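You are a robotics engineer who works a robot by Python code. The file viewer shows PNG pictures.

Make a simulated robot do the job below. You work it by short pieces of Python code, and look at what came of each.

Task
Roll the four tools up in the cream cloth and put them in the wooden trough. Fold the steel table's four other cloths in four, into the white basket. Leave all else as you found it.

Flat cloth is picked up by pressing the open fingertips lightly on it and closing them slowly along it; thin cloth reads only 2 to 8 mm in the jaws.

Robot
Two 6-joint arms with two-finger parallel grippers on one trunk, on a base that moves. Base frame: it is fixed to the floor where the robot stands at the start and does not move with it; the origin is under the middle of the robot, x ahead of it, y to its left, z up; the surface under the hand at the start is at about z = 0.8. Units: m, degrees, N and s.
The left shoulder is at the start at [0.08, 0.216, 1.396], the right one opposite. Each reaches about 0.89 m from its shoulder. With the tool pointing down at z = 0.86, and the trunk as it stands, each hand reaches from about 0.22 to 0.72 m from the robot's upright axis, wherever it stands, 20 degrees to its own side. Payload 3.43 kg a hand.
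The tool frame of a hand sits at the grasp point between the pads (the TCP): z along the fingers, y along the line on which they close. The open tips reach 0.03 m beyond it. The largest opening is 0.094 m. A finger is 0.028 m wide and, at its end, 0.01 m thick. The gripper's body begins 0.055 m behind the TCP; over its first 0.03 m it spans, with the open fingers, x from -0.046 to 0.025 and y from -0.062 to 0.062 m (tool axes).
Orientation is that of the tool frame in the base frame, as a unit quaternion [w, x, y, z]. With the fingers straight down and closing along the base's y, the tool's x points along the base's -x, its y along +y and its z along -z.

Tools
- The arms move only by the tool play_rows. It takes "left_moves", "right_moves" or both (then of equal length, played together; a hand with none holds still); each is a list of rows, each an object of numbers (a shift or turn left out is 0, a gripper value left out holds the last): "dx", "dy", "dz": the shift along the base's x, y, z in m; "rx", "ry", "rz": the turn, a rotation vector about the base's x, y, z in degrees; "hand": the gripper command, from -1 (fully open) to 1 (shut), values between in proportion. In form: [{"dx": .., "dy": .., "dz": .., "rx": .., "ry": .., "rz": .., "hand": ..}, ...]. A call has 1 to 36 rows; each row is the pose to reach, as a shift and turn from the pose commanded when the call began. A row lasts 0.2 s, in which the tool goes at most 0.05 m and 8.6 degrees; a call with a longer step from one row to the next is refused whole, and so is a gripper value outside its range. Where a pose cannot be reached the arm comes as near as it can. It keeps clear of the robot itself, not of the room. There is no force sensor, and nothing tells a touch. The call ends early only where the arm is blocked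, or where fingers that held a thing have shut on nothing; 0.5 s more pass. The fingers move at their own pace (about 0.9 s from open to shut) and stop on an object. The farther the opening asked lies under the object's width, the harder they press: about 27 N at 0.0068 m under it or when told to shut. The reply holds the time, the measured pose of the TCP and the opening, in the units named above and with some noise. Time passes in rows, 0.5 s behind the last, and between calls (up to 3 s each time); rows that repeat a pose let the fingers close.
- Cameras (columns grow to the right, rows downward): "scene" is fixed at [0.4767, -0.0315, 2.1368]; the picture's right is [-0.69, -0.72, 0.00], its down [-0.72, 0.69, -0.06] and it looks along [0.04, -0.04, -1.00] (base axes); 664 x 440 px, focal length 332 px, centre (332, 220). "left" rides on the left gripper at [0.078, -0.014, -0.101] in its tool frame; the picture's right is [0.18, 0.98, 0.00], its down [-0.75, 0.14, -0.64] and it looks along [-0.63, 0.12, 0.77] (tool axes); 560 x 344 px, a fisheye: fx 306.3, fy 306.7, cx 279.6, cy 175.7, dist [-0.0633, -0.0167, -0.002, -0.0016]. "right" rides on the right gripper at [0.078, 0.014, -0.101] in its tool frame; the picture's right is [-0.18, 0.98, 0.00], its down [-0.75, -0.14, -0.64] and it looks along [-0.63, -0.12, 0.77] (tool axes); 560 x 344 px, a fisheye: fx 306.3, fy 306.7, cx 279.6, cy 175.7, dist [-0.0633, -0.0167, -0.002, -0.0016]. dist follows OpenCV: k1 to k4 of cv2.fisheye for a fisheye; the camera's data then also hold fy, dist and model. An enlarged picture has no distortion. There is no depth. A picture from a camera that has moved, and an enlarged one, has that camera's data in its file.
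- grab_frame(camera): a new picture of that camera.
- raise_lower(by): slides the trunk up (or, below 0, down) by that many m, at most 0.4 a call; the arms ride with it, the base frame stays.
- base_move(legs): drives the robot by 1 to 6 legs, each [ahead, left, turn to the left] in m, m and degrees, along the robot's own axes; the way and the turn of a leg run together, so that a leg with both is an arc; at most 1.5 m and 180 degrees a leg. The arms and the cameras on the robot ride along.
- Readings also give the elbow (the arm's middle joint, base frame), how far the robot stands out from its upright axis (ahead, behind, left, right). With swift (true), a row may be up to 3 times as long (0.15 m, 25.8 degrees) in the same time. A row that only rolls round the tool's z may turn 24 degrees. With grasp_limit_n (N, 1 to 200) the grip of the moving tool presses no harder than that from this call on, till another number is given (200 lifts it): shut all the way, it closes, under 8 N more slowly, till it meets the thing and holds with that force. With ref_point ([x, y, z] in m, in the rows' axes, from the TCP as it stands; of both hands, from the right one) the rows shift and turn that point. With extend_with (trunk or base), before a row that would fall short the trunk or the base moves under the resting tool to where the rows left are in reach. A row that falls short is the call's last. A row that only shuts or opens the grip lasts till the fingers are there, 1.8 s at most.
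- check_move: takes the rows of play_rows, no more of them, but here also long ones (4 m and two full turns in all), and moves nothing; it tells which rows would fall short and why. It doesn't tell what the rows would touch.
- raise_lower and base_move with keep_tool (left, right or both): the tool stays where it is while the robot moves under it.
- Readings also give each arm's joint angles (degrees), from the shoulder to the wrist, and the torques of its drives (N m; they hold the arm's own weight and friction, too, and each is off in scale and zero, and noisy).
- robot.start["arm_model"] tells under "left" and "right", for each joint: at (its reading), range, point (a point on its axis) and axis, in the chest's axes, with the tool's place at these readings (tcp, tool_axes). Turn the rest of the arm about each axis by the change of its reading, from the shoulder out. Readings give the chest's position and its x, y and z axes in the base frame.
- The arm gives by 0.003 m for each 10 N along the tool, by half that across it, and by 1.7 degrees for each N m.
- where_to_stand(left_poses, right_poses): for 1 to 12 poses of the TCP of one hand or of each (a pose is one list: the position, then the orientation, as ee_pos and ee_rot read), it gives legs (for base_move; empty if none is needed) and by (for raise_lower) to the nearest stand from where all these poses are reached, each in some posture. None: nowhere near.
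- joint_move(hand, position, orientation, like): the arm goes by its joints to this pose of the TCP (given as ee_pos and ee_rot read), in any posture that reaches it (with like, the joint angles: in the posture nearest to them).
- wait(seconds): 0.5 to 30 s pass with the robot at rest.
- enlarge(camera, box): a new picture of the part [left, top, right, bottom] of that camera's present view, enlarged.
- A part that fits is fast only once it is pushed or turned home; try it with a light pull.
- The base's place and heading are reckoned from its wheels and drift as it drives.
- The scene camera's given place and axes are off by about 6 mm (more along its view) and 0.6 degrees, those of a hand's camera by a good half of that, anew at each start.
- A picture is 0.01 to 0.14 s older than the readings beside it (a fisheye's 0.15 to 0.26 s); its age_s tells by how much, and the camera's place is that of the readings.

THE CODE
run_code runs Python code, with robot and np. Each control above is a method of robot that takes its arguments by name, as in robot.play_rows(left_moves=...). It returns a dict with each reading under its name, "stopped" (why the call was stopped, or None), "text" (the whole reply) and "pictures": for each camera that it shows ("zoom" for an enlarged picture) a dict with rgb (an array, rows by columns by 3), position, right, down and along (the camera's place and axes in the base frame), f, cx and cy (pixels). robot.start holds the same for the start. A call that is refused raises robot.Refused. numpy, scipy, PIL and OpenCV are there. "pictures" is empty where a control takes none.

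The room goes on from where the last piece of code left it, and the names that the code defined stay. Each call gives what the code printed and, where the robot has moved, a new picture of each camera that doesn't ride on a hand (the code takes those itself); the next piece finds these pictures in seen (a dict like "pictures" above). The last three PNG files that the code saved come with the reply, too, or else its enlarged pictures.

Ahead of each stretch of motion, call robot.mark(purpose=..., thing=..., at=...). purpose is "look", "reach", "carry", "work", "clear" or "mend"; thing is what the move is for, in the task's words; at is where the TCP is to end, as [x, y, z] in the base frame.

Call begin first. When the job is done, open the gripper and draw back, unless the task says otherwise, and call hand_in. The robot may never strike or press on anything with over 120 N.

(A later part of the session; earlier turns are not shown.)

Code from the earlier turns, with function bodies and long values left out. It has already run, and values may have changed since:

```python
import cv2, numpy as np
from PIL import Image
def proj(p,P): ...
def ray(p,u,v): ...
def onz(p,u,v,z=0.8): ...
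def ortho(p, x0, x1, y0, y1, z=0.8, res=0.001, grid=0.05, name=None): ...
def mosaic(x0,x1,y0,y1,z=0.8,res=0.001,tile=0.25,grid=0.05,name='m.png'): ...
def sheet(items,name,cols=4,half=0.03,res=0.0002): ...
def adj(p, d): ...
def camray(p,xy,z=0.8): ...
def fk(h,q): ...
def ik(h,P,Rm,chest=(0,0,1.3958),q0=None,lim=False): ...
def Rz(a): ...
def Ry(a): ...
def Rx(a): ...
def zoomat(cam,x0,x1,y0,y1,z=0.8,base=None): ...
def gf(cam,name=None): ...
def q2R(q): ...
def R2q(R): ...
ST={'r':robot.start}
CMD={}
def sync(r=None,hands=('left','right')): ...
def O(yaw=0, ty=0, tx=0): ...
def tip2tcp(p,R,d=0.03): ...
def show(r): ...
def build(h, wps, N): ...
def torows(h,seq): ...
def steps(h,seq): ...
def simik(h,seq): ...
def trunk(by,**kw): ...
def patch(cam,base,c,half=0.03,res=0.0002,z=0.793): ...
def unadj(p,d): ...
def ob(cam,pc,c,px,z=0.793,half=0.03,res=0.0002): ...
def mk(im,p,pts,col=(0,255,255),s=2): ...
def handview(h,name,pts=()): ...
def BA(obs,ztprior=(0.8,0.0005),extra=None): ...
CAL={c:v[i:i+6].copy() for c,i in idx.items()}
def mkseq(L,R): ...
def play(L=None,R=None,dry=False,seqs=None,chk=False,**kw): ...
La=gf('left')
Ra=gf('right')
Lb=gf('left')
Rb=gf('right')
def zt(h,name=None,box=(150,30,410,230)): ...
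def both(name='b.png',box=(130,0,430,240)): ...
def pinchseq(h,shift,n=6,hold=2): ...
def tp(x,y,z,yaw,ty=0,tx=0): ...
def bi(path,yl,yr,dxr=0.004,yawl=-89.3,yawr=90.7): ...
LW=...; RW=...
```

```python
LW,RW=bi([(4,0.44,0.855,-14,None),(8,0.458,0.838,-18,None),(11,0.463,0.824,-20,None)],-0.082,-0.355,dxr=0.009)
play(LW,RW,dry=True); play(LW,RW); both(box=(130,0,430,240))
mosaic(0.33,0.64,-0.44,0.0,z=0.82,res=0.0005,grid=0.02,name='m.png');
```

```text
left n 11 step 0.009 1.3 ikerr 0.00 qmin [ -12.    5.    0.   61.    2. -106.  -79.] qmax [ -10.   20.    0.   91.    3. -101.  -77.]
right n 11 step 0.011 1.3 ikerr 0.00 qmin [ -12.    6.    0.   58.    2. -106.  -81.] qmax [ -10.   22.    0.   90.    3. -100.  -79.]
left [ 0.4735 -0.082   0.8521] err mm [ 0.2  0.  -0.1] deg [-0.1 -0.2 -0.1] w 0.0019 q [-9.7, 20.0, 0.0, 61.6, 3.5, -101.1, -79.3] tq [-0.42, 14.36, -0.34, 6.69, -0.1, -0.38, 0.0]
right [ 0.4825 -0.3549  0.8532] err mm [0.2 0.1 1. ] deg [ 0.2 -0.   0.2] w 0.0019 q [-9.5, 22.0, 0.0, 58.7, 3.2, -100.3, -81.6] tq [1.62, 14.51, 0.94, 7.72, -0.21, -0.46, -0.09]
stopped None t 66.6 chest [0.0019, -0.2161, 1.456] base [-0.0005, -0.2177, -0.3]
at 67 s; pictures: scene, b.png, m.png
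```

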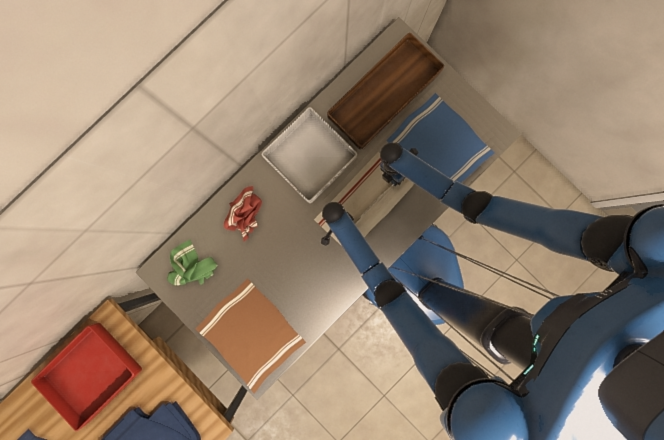

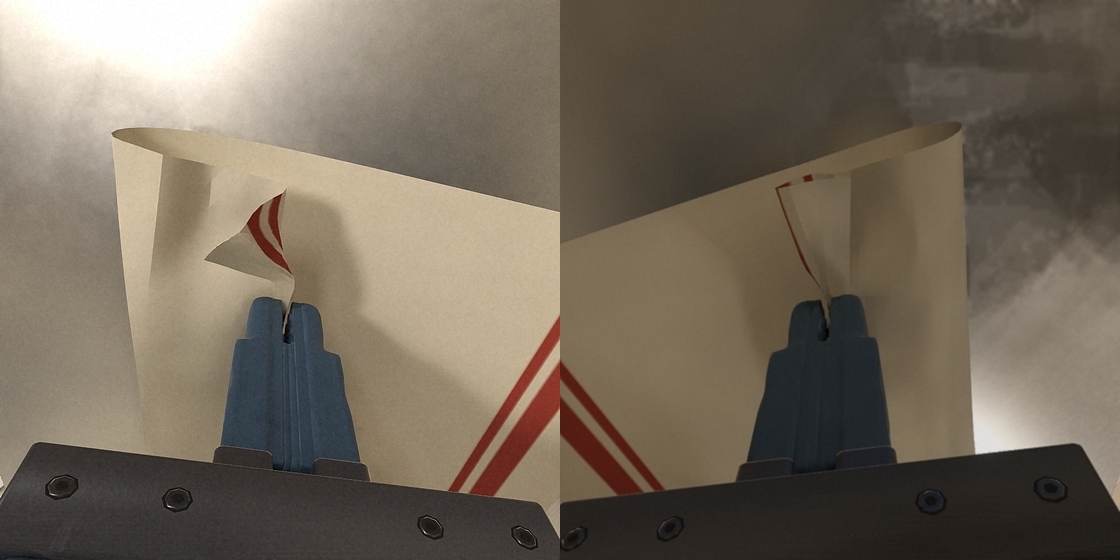

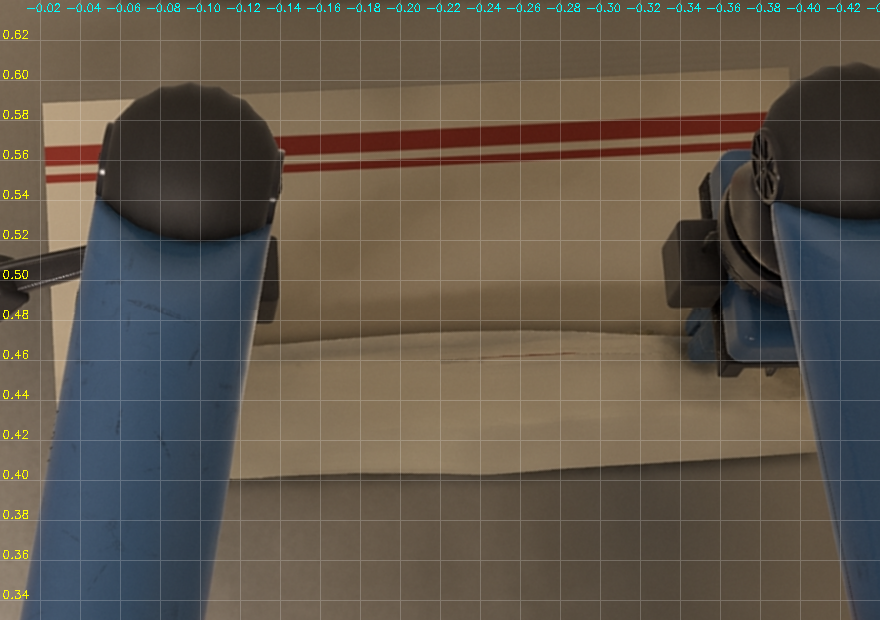

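```python
robot.mark(purpose='clear',thing='cream cloth: near edge',at=[0.50,-0.082,0.89])
LW,RW=bi([(1,0.463,0.824,-20,0.016),(3,0.467,0.829,-20,0.02),(7,0.495,0.865,-14,0.026)],-0.082,-0.355,dxr=0.009)
play(LW,RW); both(box=(130,0,430,240))
mosaic(0.33,0.64,-0.44,0.0,z=0.81,res=0.0005,grid=0.02,name='m.png');
```

```text
left [ 0.5025 -0.082   0.8942] err mm [0.2 0.  0.1] deg [0.1 0.3 0. ] w 0.026 q [-9.6, 20.2, 0.0, 70.0, 2.5, -104.3, -79.2] tq [-0.96, 16.08, -0.19, 6.42, 0.04, -0.24, 0.02]
right [ 0.5117 -0.3548  0.8948] err mm [0.4 0.2 0.7] deg [0.2 0.2 0.1] w 0.026 q [-9.3, 22.0, 0.0, 67.4, 2.3, -103.4, -81.5] tq [0.62, 15.26, 0.62, 7.41, 0.04, -0.24, -0.01]
stopped None t 69.4 chest [0.0015, -0.2161, 1.456] base [-0.0005, -0.2177, -0.3]
at 69 s; pictures: scene, b.png, m.png
```

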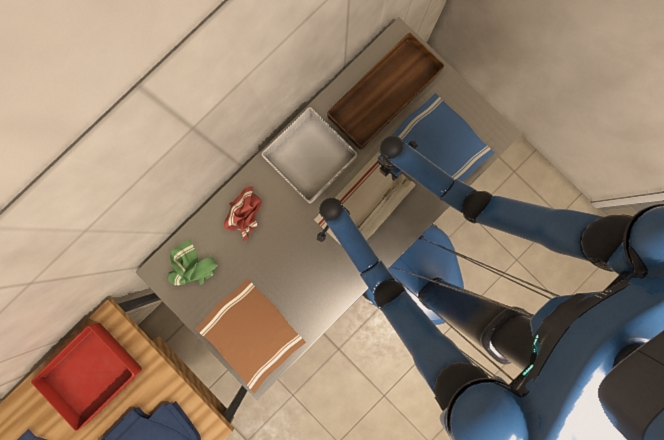

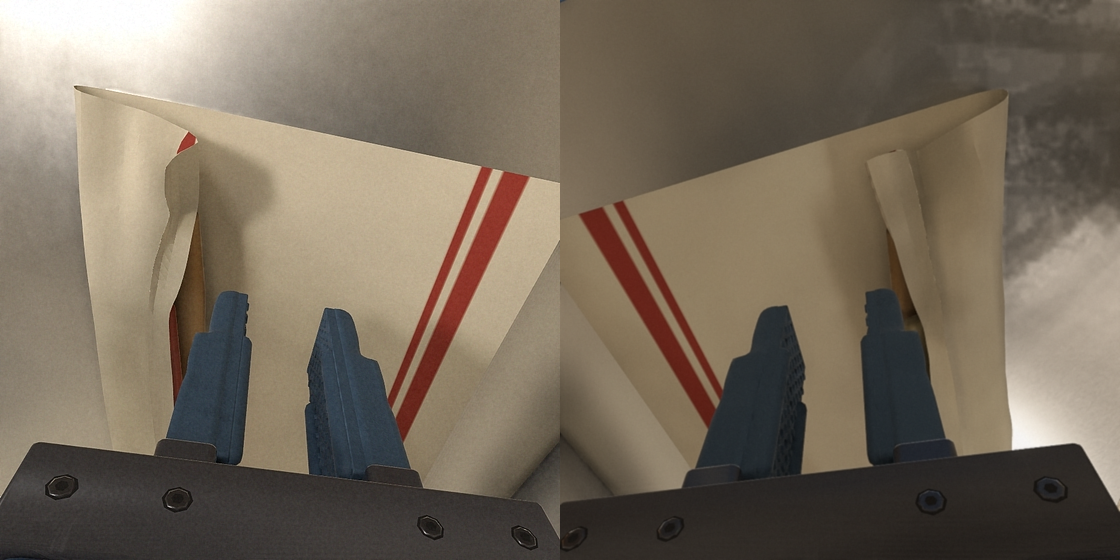

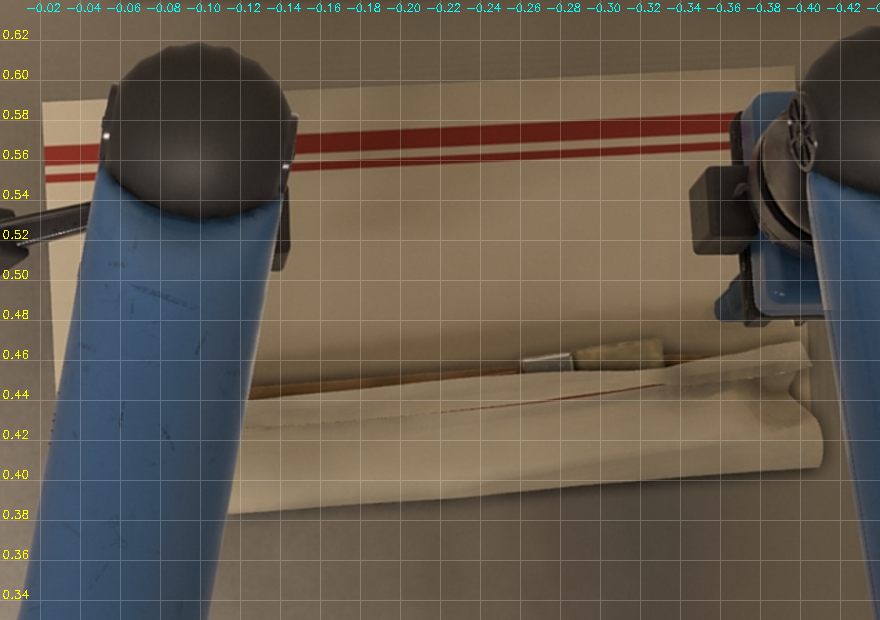

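```python
a=zt('left',box=(140,20,290,210))['rgb']; b=zt('right',box=(270,20,420,210))['rgb']; Image.fromarray(np.hstack([a,b])).resize((1400,700),Image.BICUBIC).save('b.png')
mosaic(0.37,0.5,-0.43,-0.1,z=0.825,res=0.00025,tile=0.12,grid=0.02,name='m.png');
handview('left','l.png');
```

```text
at 69 s; pictures: b.png, m.png, l.png
```

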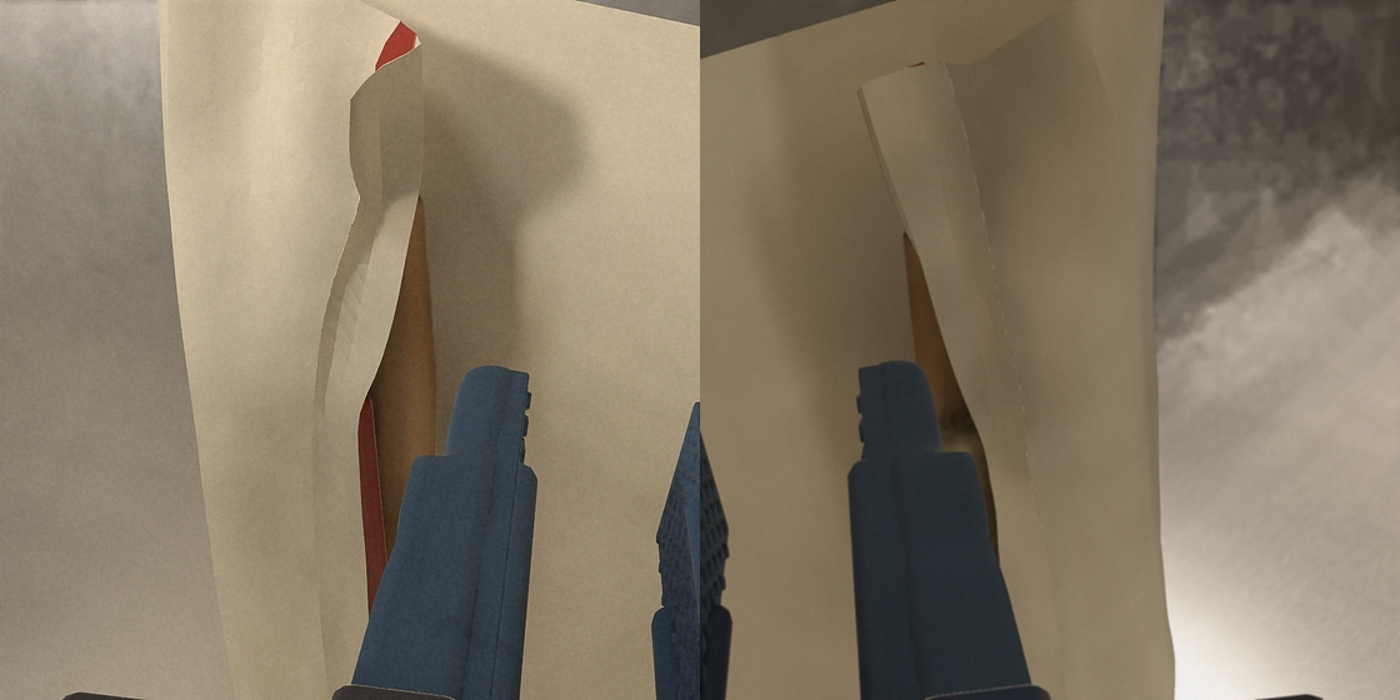

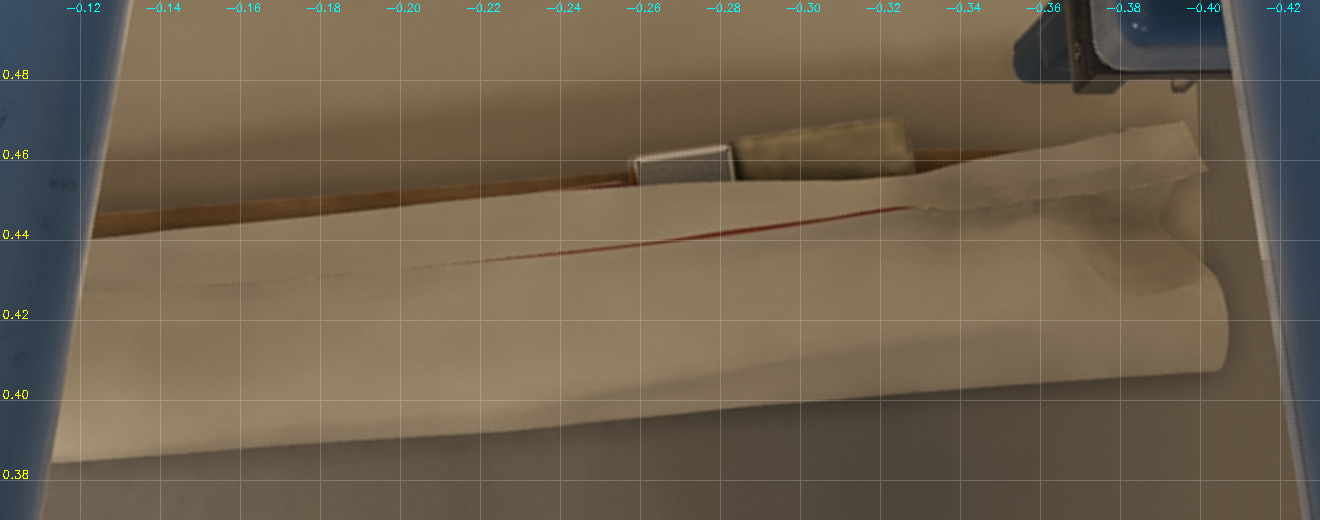

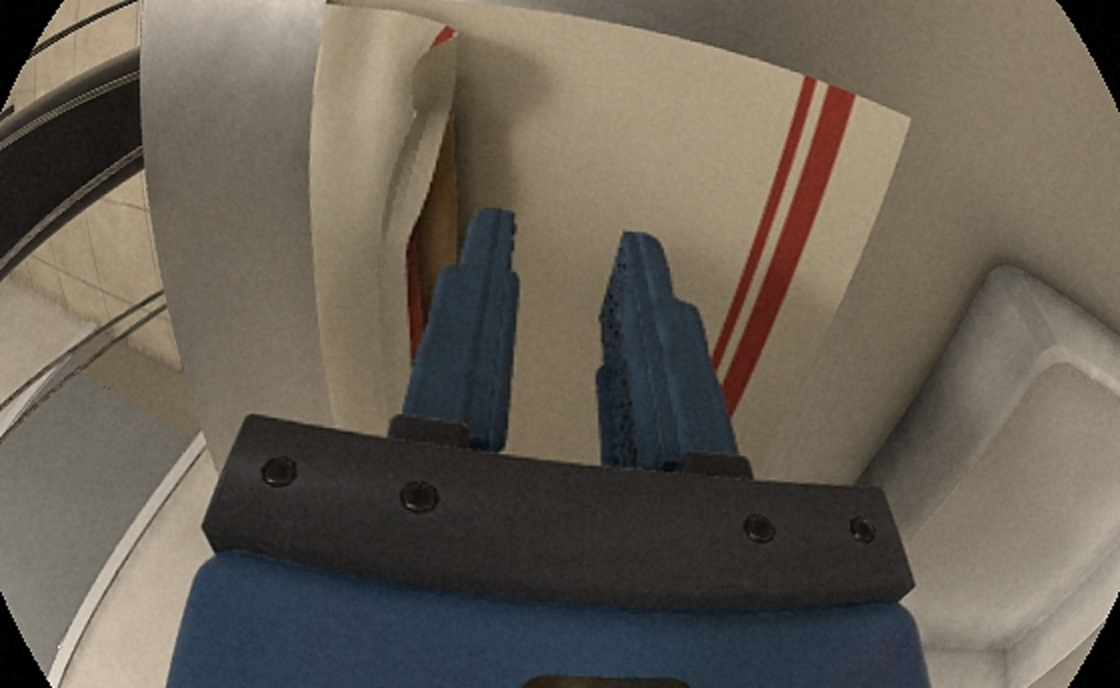

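```python
robot.mark(purpose='reach',thing='far corners of the cream cloth',at=[0.586,-0.042,0.8295])
LW=[(8,[0.56,-0.055,0.885],O(-20),0.028),(12,[0.586,-0.042,0.858],O(2.8),0.028)]
RW=[(8,[0.575,-0.37,0.885],O(22),0.028),(12,[0.602,-0.379,0.858],O(2.8),0.028)]
play(LW,RW,dry=True,chk=True)
```

```text
left n 18 step 0.009 8.3 ikerr 0.00 qmin [  -9.   19.    0.   54.   -0. -104.  -78.] qmax [ -4.  27.   0.  72.   3. -81.   7.]
right n 18 step 0.009 8.3 ikerr 0.00 qmin [  -9.   22.    0.   46.   -0. -103.  -80.] qmax [ -6.  32.   0.  68.   3. -78.   3.]
every row is in reach
at 69 s; pictures: scene
```

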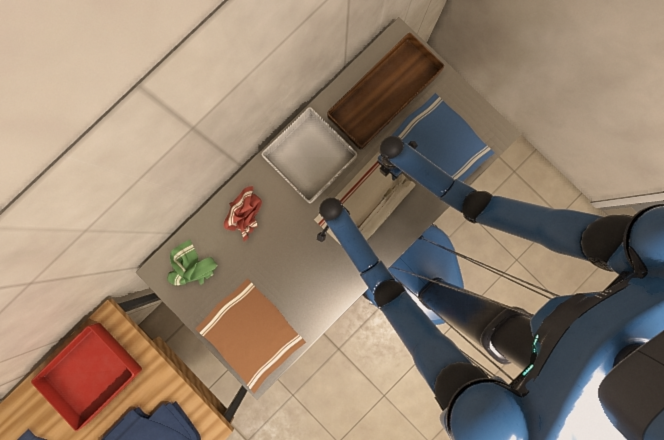

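```python
play(LW,RW)
def hortho(h,c=None,z=0.801,hx=0.07,hy=0.09,res=0.0003,grid=0.02):
    p=gf(h); c=CMD[h]['p']+CMD[h]['R'][:,2]*0.03 if c is None else c
    pz=zoomat(h,c[0]-hx,c[0]+hx,c[1]-hy,c[1]+hy,z,p)
    ortho(pz,c[0]-hx,c[0]+hx,c[1]-hy,c[1]+hy,z=z,res=res,grid=grid,name='_t.png')
    im=np.array(Image.open('_t.png')); import os; os.remove('_t.png')
    # predicted fingertip footprints straight below the tips
    r=ST['r']; P=np.array(r[h+'_ee_pos']); R=q2R(r[h+'_ee_rot']); w=r[h+'_grip_width']
    for sg in (1,-1):
        pts=[P+R@np.array([a,sg*(w/2+b),0.03]) for a,b in ((-.014,0),(.014,0),(.014,.01),(-.014,.01))]
        q=np.array([[(c[1]+hy-t[1])/res,(c[0]+hx-t[0])/res] for t in pts]).round().astype(np.int32)
        cv2.polylines(im,[q],True,(255,0,255),1)
    return im
def hboth(name='b.png',**kw):
    a=hortho('left',**kw); b=hortho('right',**kw); n=min(a.shape[0],b.shape[0])
    Image.fromarray(np.hstack([a[:n],b[:n]])).save(name)
hboth()
mosaic(0.35,0.64,-0.44,0.0,z=0.82,res=0.0005,grid=0.02,name='m.png');
```

```text
left [ 0.5866 -0.0422  0.8581] err mm [ 0.6 -0.2  0.1] deg [ 0.1  0.1 -0.2] w 0.026 q [-4.5, 27.3, 0.0, 53.5, -0.1, -80.9, 7.3] tq [-0.91, 17.17, -0.19, 7.19, -0.02, -0.06, -0.05]
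right [ 0.6024 -0.3789  0.8584] err mm [0.4 0.1 0.4] deg [-0.1 -0.   0.1] w 0.026 q [-6.1, 31.8, 0.0, 45.9, -0.1, -77.7, 2.9] tq [1.17, 17.64, 0.85, 8.1, -0.05, -0.17, -0.1]
stopped None t 73.4 chest [0.0015, -0.2161, 1.456] base [-0.0005, -0.2177, -0.3]
at 73 s; pictures: scene, b.png, m.png
```

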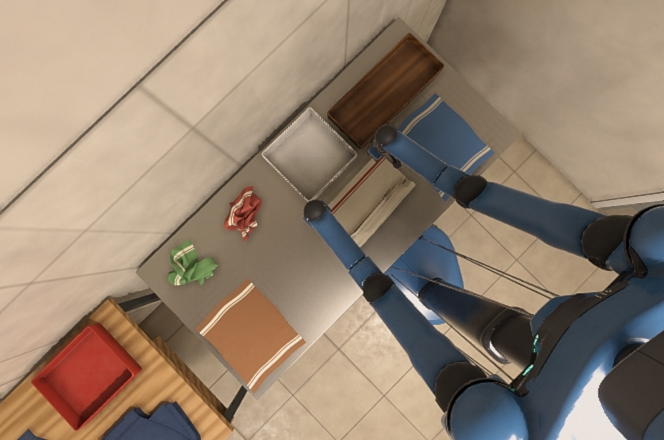

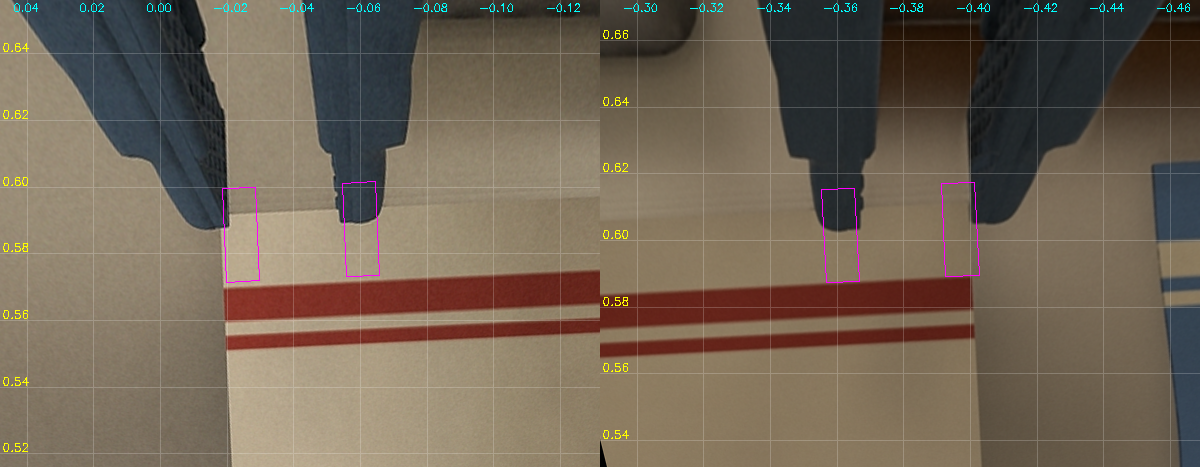

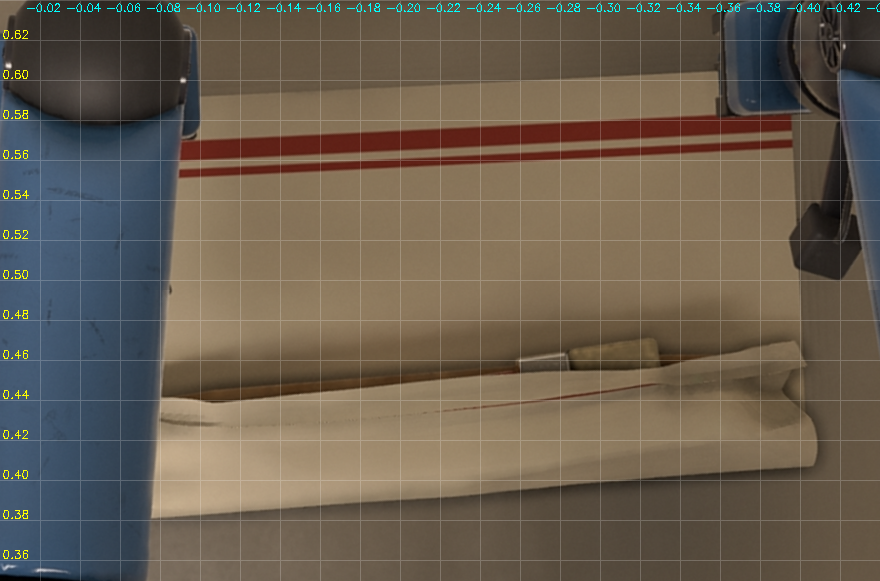

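```python
play([(4,[0.588,-0.042,0.833],None,0.026),(6,[0.588,-0.042,0.8293],None,None)],[(4,[0.6055,-0.3775,0.833],None,0.026),(6,[0.6055,-0.3775,0.8293],None,None)])
robot.mark(purpose='work',thing='cream cloth: pinch the far corners',at=[0.588,-0.054,0.8293])
play(seqs={'left':pinchseq('left',[0.0006,-0.012,0],n=5),'right':pinchseq('right',[-0.0006,0.012,0],n=5)})
both(box=(170,30,390,210))
```

```text
left [ 0.5882 -0.0422  0.831 ] err mm [ 0.2 -0.2  1.7] deg [ 0.1  0.1 -0.3] w 0.026 q [-4.5, 30.3, 0.0, 43.1, -0.1, -73.5, 7.3] tq [-0.71, 17.49, -0.03, 5.84, 0.03, 0.1, -0.06]
right [ 0.6057 -0.377   0.8312] err mm [0.2 0.5 1.9] deg [-0.1 -0.   0.2] w 0.026 q [-6.2, 37.1, 0.0, 30.8, -0.1, -67.9, 3.1] tq [0.79, 18.02, 0.25, 6.44, 0.06, 0.13, -0.12]
stopped None t 74.8 chest [0.0004, -0.2162, 1.4561] base [-0.0005, -0.2177, -0.3]
left [ 0.5886 -0.0536  0.8309] err mm [0.  0.4 1.6] deg [ 0.  -0.1 -0.2] w 0.0016 q [-5.7, 30.5, 0.0, 42.8, 0.0, -73.2, 8.5] tq [-0.85, 16.76, 0.04, 6.08, 0.17, -0.09, 0.0]
right [ 0.6052 -0.3655  0.8312] err mm [0.3 0.  1.9] deg [ 0.1 -0.1  0.1] w 0.0016 q [-7.4, 37.2, 0.0, 30.7, 0.1, -67.8, 4.3] tq [0.62, 17.91, 0.77, 5.88, 0.11, 0.1, -0.07]
stopped None t 76.7 chest [0.0007, -0.2162, 1.456] base [-0.0005, -0.2177, -0.3]
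at 77 s; pictures: scene, b.png
```

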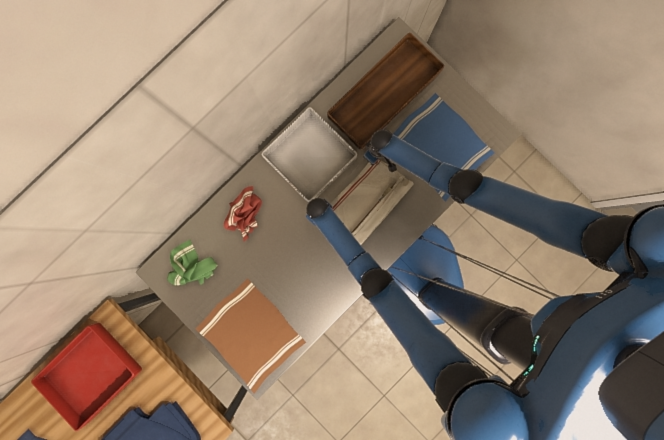

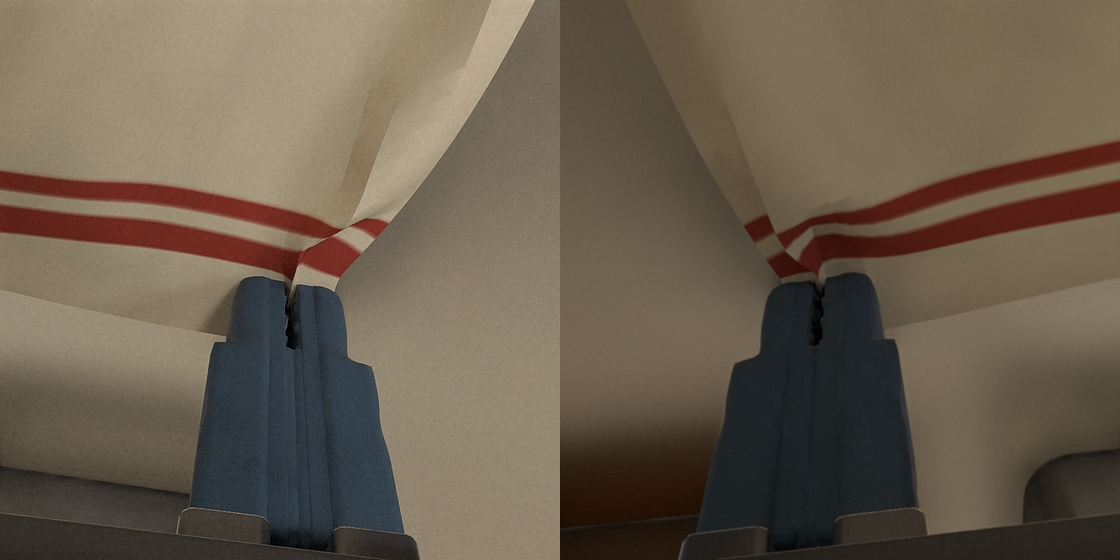

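```python
robot.mark(purpose='work',thing='cream cloth: wind the rest round the tools',at=[0.335,-0.06,0.835])
def bi2(path,yl,yr,yaw=2.8):
    L=[];Rr=[]
    for t,x,z,ty,w,dy,dxr in path:
        L.append((t,*tp(x,yl+dy,z,yaw,ty),w)); Rr.append((t,*tp(x+dxr,yr+dy,z,yaw,ty),w))
    return L,Rr
LW,RW=bi2([(3,0.576,0.835,3,None,0,0.017),(6,0.535,0.888,10,None,-0.002,0.017),(9,0.48,0.92,17,None,-0.005,0.018),(12,0.425,0.924,23,None,-0.007,0.019),(15,0.38,0.898,28,None,-0.009,0.02),(19,0.352,0.85,33,None,-0.01,0.02)],-0.054,-0.3655)
play(LW,RW,dry=True)
play(LW,RW)
both(box=(80,0,480,260))
mosaic(0.30,0.56,-0.44,0.0,z=0.82,res=0.0005,grid=0.02,name='m.png');
```

```text
left n 19 step 0.025 2.5 ikerr 0.00 qmin [-24. -31.   0.  46. -16. -90.   9.] qmax [ -6.  29.   0. 121.  -0. -53.  33.]
right n 19 step 0.025 2.5 ikerr 0.00 qmin [-19. -28.   0.  35. -13. -90.   5.] qmax [ -8.  35.   0. 119.  -0. -53.  21.]
left [ 0.3359 -0.0642  0.8758] err mm [ 0.2 -0.2  0.6] deg [ 0.1  0.1 -0. ] w 0.0016 q [-23.9, -30.9, 0.0, 113.4, -16.3, -53.1, 33.4] tq [-0.31, -0.27, -0.34, 7.77, -0.22, 0.38, -0.04]
right [ 0.3553 -0.3753  0.8756] err mm [-0.4  0.2  0.4] deg [ 0.1 -0.  -0. ] w 0.0016 q [-19.3, -28.2, 0.0, 111.9, -12.9, -52.8, 21.3] tq [1.45, 0.35, 0.42, 7.95, -0.08, 0.53, -0.14]
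stopped None t 81.1 chest [0.0013, -0.2162, 1.456] base [-0.0005, -0.2177, -0.3]
at 81 s; pictures: scene, b.png, m.png
```

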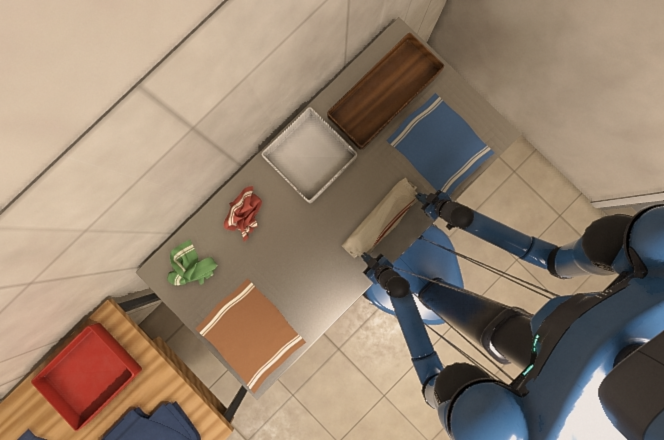

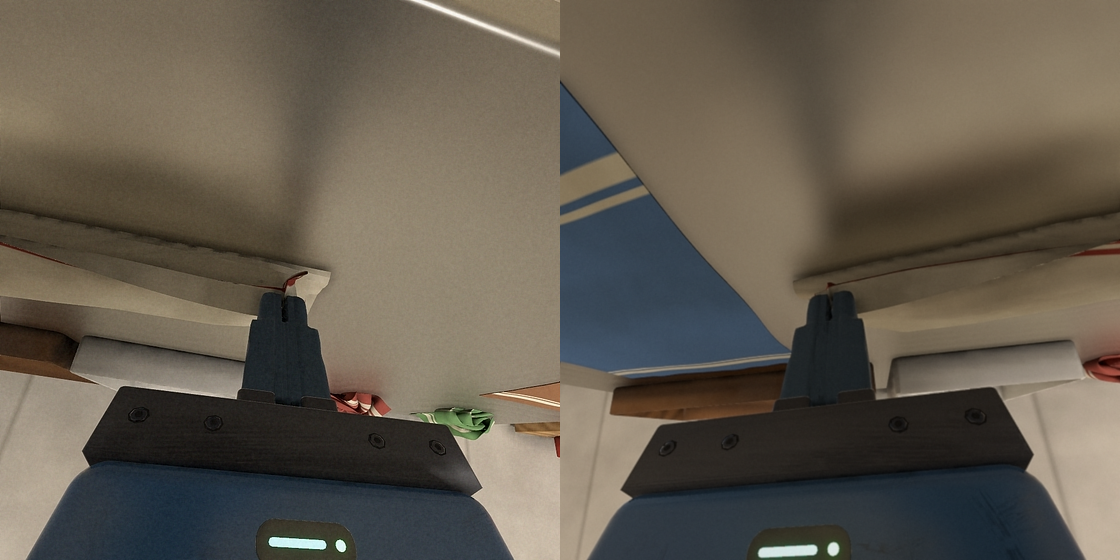

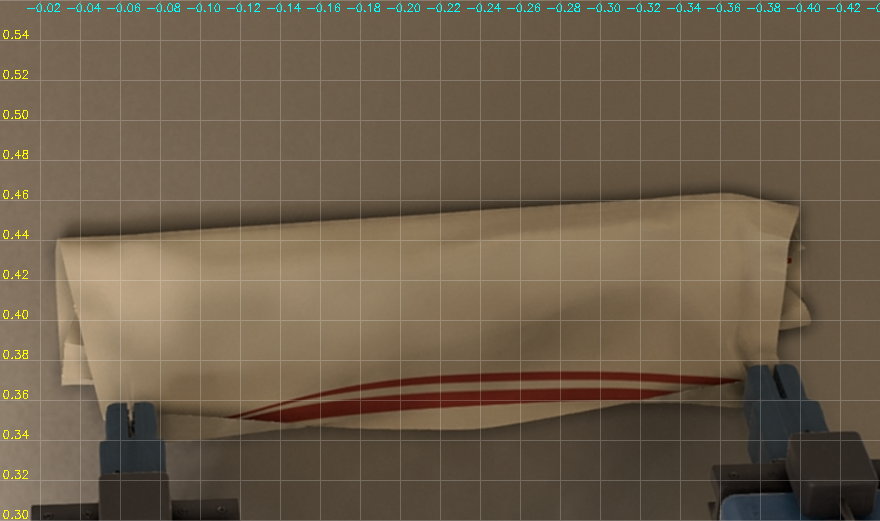

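```python
LW,RW=bi2([(3,0.349,0.826,35,None,-0.01,0.021),(6,0.354,0.809,35,None,-0.01,0.022)],-0.054,-0.3655)
play(LW,RW)
robot.mark(purpose='clear',thing='cream cloth: far corners',at=[0.33,-0.07,0.87])
LW=[(1,None,None,0.018),(2,None,None,None),(5,*tp(0.343,-0.064,0.835,2.8,30),0.022)]
RW=[(1,None,None,0.018),(2,None,None,None),(5,*tp(0.365,-0.3755,0.835,2.8,30),0.022)]
play(LW,RW)
both(box=(80,0,480,260))
mosaic(0.30,0.56,-0.44,0.0,z=0.82,res=0.0005,grid=0.02,name='m.png');
```

```text
left [ 0.3368 -0.0642  0.8343] err mm [ 0.  -0.2  0.7] deg [-0.2  0.2  0.1] w 0.0016 q [-24.2, -29.3, 0.0, 104.0, -19.7, -44.0, 37.9] tq [-0.14, 0.16, -0.21, 6.72, -0.18, 0.42, -0.03]
right [ 0.3584 -0.3752  0.8343] err mm [-0.4  0.3  0.7] deg [-0.  -0.1 -0.2] w 0.0016 q [-19.9, -26.5, 0.0, 102.4, -16.4, -43.6, 25.6] tq [1.39, 0.25, 0.65, 8.16, -0.18, 0.44, -0.01]
stopped None t 82.7 chest [0.0011, -0.2162, 1.456] base [-0.0005, -0.2177, -0.3]
left [ 0.3281 -0.064   0.861 ] err mm [0.1 0.  0. ] deg [ 0.  -0.2  0.1] w 0.0217 q [-23.6, -30.4, 0.0, 111.4, -14.5, -53.9, 32.4] tq [-0.77, -0.85, -0.42, 7.33, -0.33, 0.56, 0.05]
right [ 0.3496 -0.3747  0.8618] err mm [-0.4  0.8  0.8] deg [-0.1 -0.  -0.1] w 0.0217 q [-19.4, -27.4, 0.0, 109.9, -11.8, -54.6, 20.9] tq [1.34, 0.26, 0.32, 8.11, -0.23, 0.52, -0.01]
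stopped None t 84.8 chest [0.0014, -0.2161, 1.456] base [-0.0005, -0.2177, -0.3]
at 85 s; pictures: scene, b.png, m.png
```

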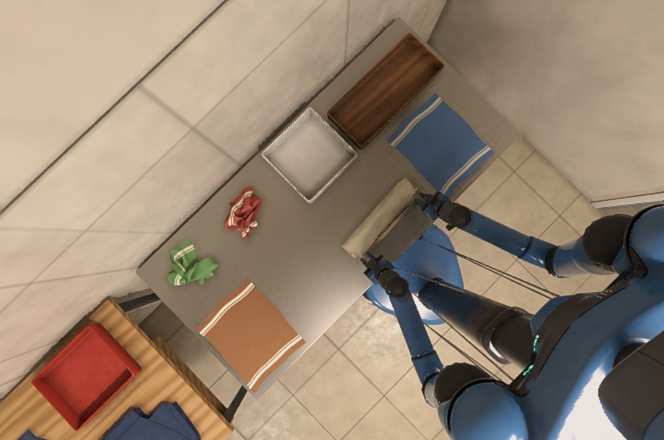

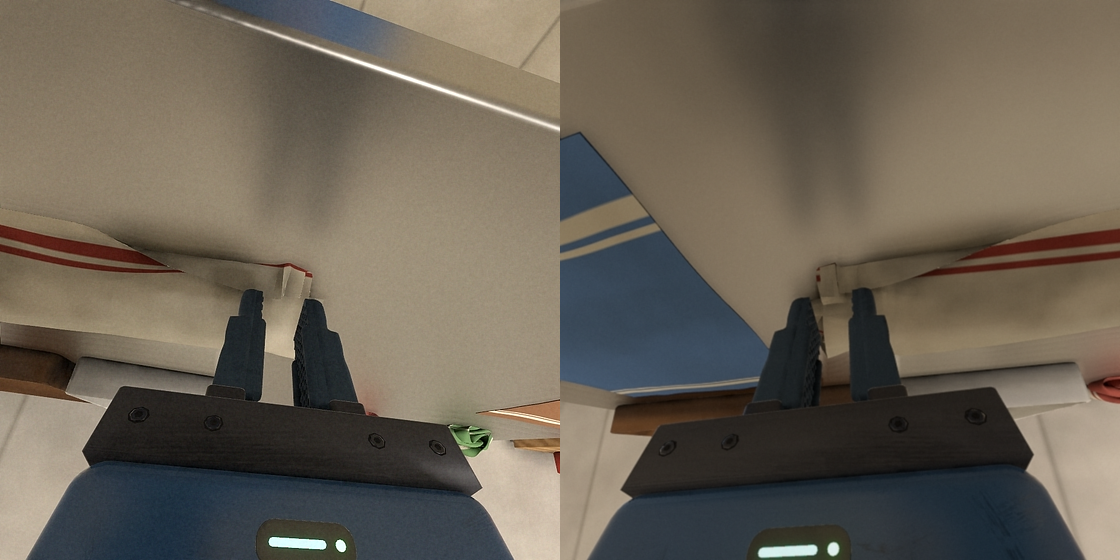

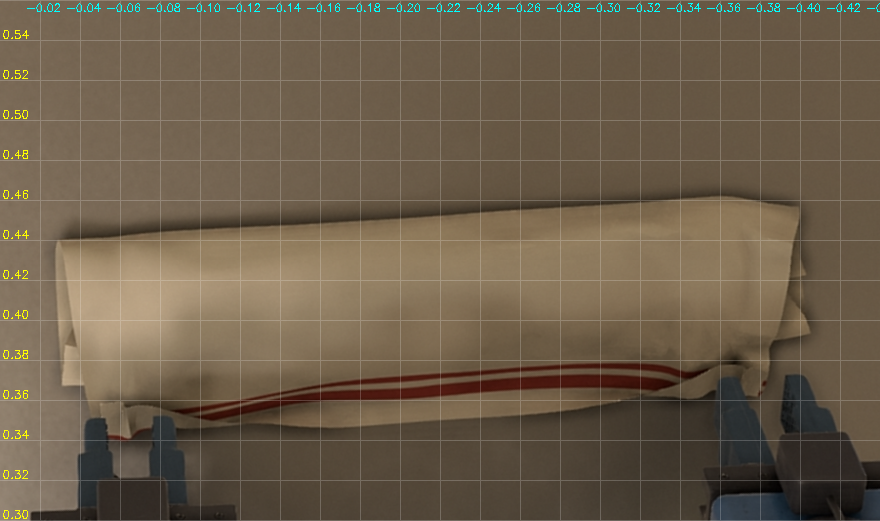

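```python
Image.fromarray(np.vstack([np.hstack([La['rgb'],Ra['rgb']]),np.hstack([Lb['rgb'],Rb['rgb']])])).resize((1680,1032),Image.BICUBIC).save('a.png')
mosaic(0.6,0.97,-0.9,0.0,z=0.85,res=0.0007,grid=0.05,name='m.png');
a=zt('right',box=(60,150,360,300)); Image.fromarray(a['rgb']).resize((1120,688),Image.BICUBIC).save('b.png'); print(a['rgb'].shape)
```

```text
(560, 560, 3)
at 85 s; pictures: a.png, m.png, b.png
```

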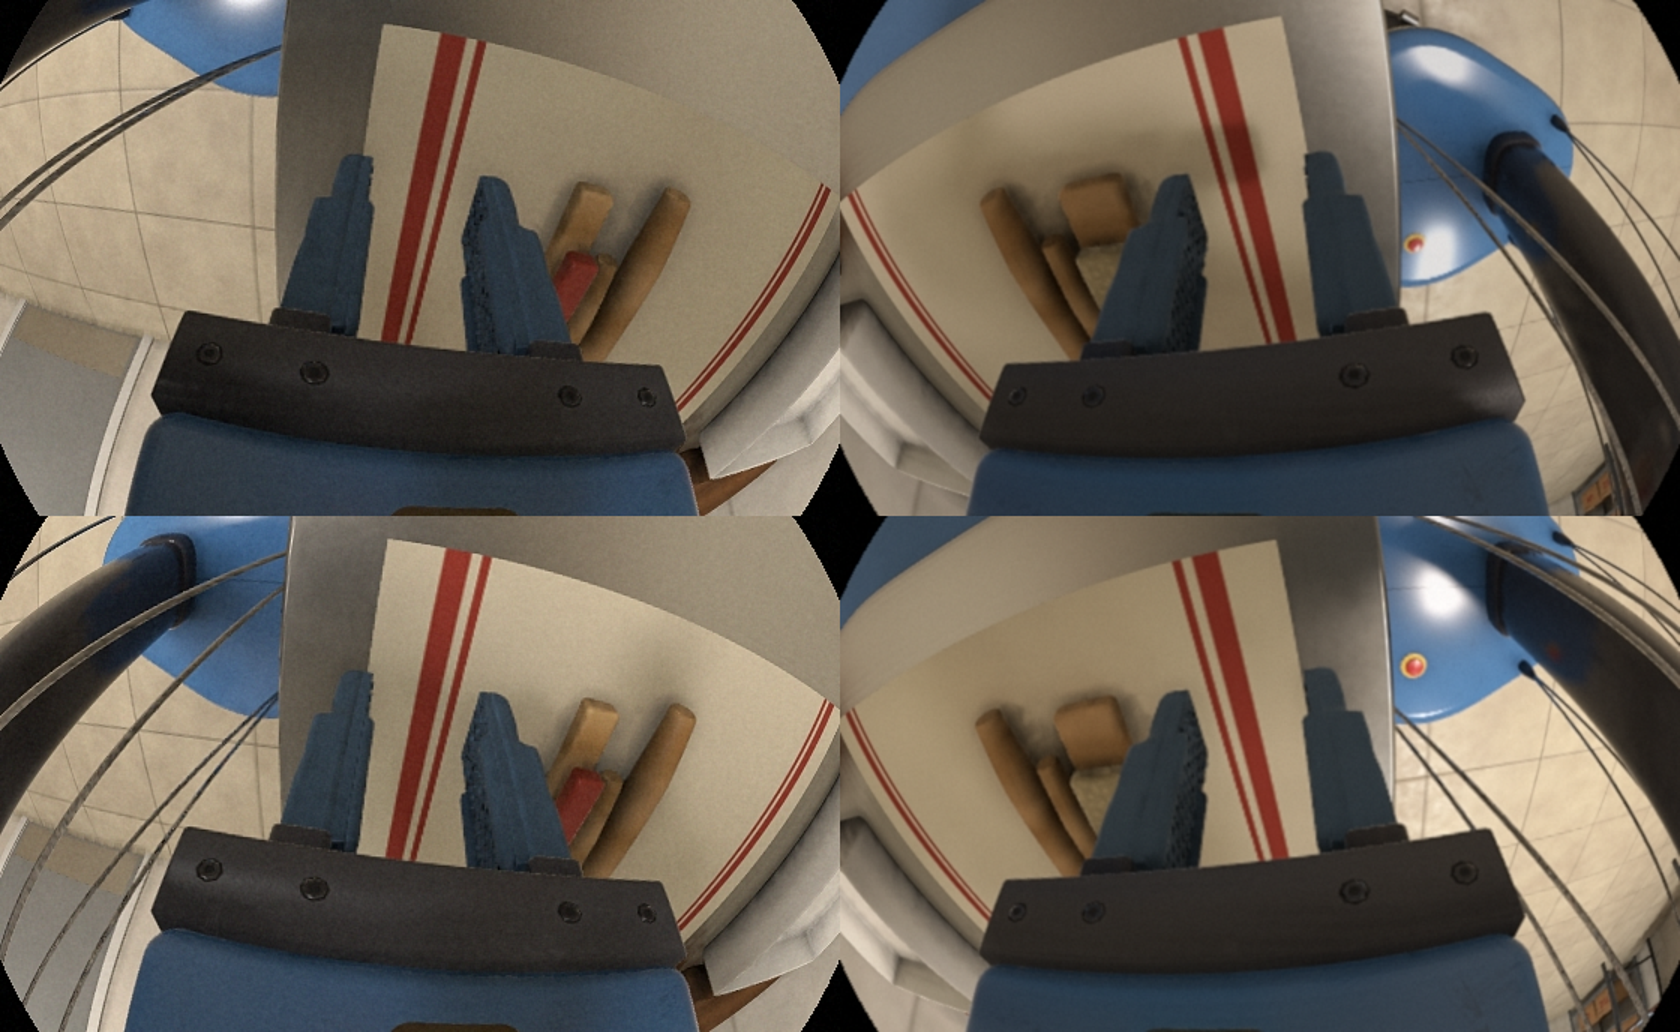

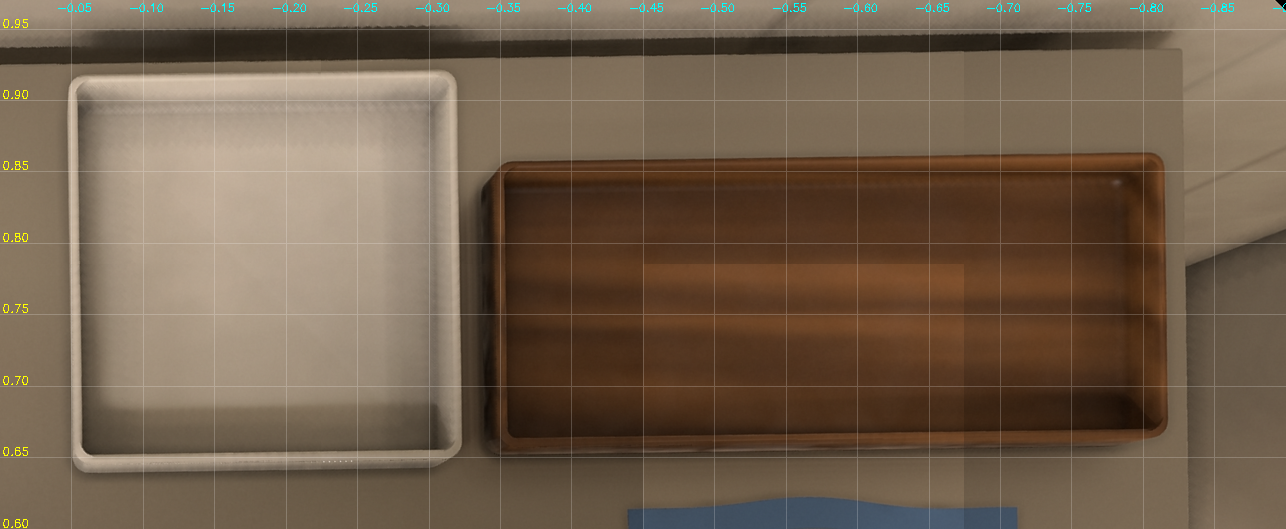

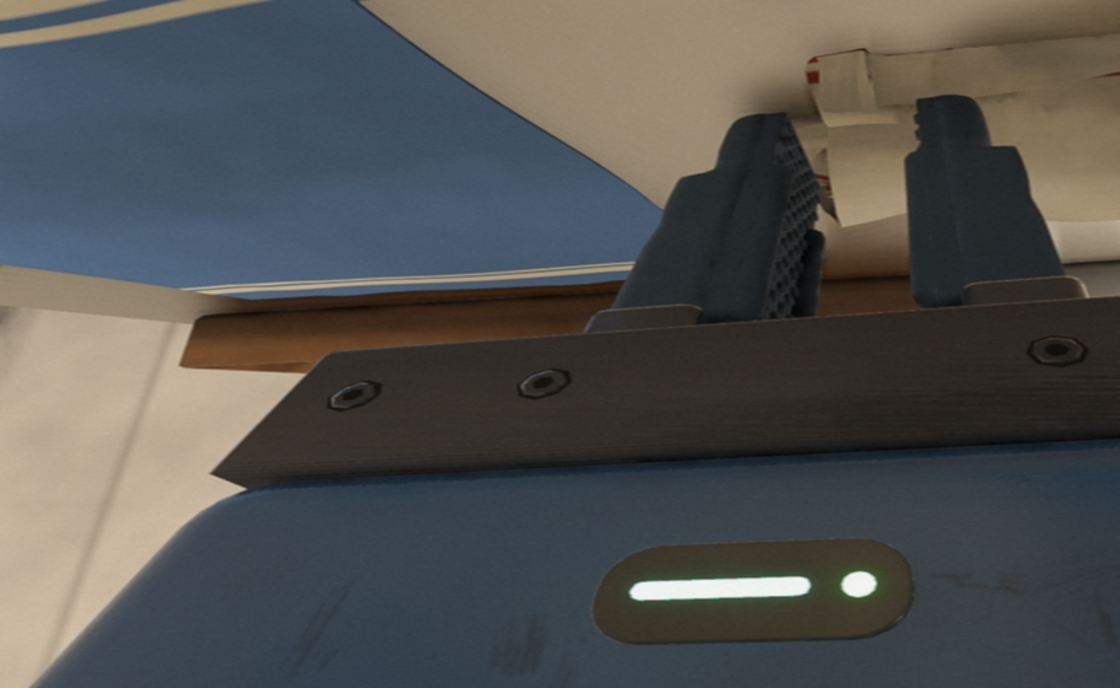

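```python
def plane(p,pts,ox,oy):
    D=np.array([ray(p,(u-ox)/1.5,(v-oy)/1.5) for u,v in pts]); n=np.linalg.svd(D)[2][-1]; return n,n@p['position']
W={'W1':plane(Lb,[(285,553),(130,628),(0,722)],0,516),'W2':plane(Lb,[(280,590),(130,710),(5,950)],0,516)}
V={'V3':plane(Rb,[(1397,708),(1560,885),(1650,1020)],840,516),'V4':plane(Rb,[(1397,725),(1490,845),(1575,990)],840,516)}
for a in W:
    for b in V:
        out=[]
        for z in (0.25,0.5,0.77,0.8,1.1):
            A=np.array([W[a][0][:2],V[b][0][:2]]); y=np.array([W[a][1]-W[a][0][2]*z,V[b][1]-V[b][0][2]*z])
            out.append(np.round(np.linalg.solve(A,y)-[0,-0.2165],3))
        print(a,b,out)
# trough rim height from the right camera
pr=gf('right'); im=cv2.resize(pr['rgb'],None,fx=2,fy=2,interpolation=cv2.INTER_CUBIC); print(pr['position'])
for z in (0.84,0.85,0.86): print(z,proj(a if False else zt('right',box=(60,150,360,300)),[0.663,-0.817,z])*[2,688/560])
```

```text
W1 V3 [array([0.234, 0.109]), array([0.161, 0.104]), array([0.082, 0.099]), array([0.073, 0.098]), array([-0.014,  0.092])]
W1 V4 [array([0.229, 0.107]), array([0.174, 0.11 ]), array([0.116, 0.114]), array([0.109, 0.114]), array([0.044, 0.118])]
W2 V3 [array([0.223, 0.122]), array([0.176, 0.087]), array([0.125, 0.049]), array([0.119, 0.044]), array([0.063, 0.002])]
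W2 V4 [array([0.22, 0.12]), array([0.184, 0.095]), array([0.145, 0.068]), array([0.141, 0.065]), array([0.098, 0.036])]
[ 0.2261 -0.3619  0.913 ]
0.84 [162.9512 354.7785]
0.85 [158.8756 366.01  ]
0.86 [154.74  377.407]
at 85 s; pictures: 241_zoom.png, 242_zoom.png, 243_zoom.png
```

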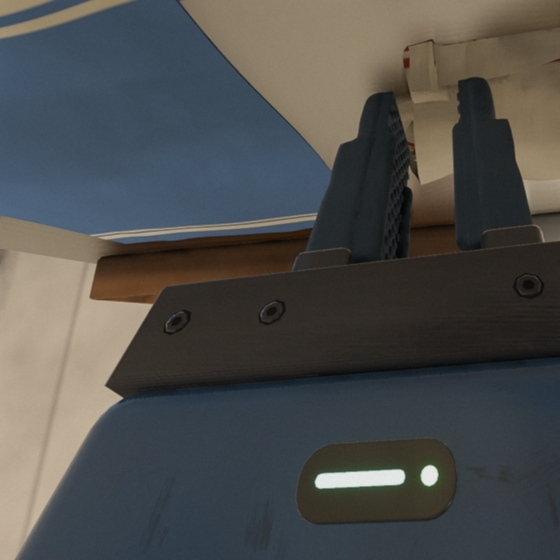

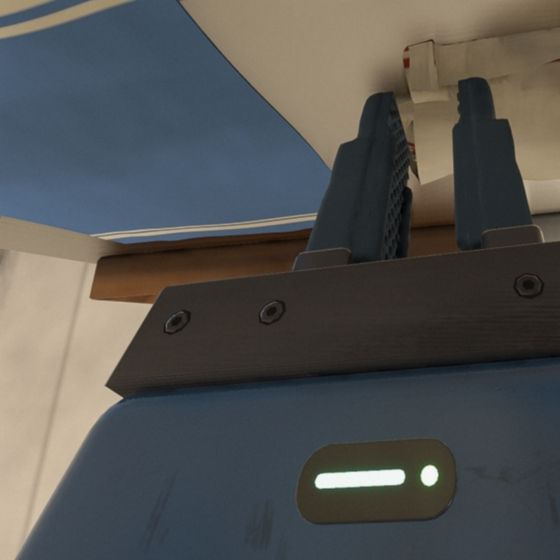

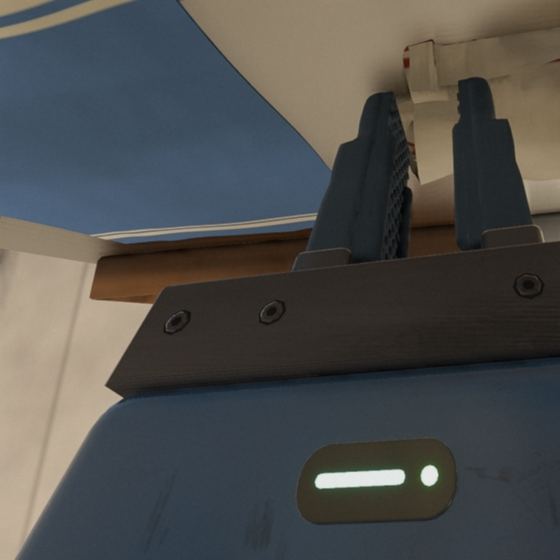

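```python
ims=[]
pl=gf('left'); pr=gf('right'); ps=adj(robot.grab_frame(camera='scene')['pictures']['scene'],CAL['scene'])
for p,y0 in ((Ra,0),(ps,-0.2165),(pl,-0.2165),(pr,-0.2165)):
    ortho(p,-0.4,0.5,y0-0.6,y0+0.4,z=0.17,res=0.0016,grid=0.1,name='_t.png'); ims.append(np.array(Image.open('_t.png'))[:560,:620])
import os; os.remove('_t.png')
Image.fromarray(np.vstack([np.hstack(ims[:2]),np.hstack(ims[2:])])).save('a.png')
```

```text
at 85 s; pictures: a.png
```

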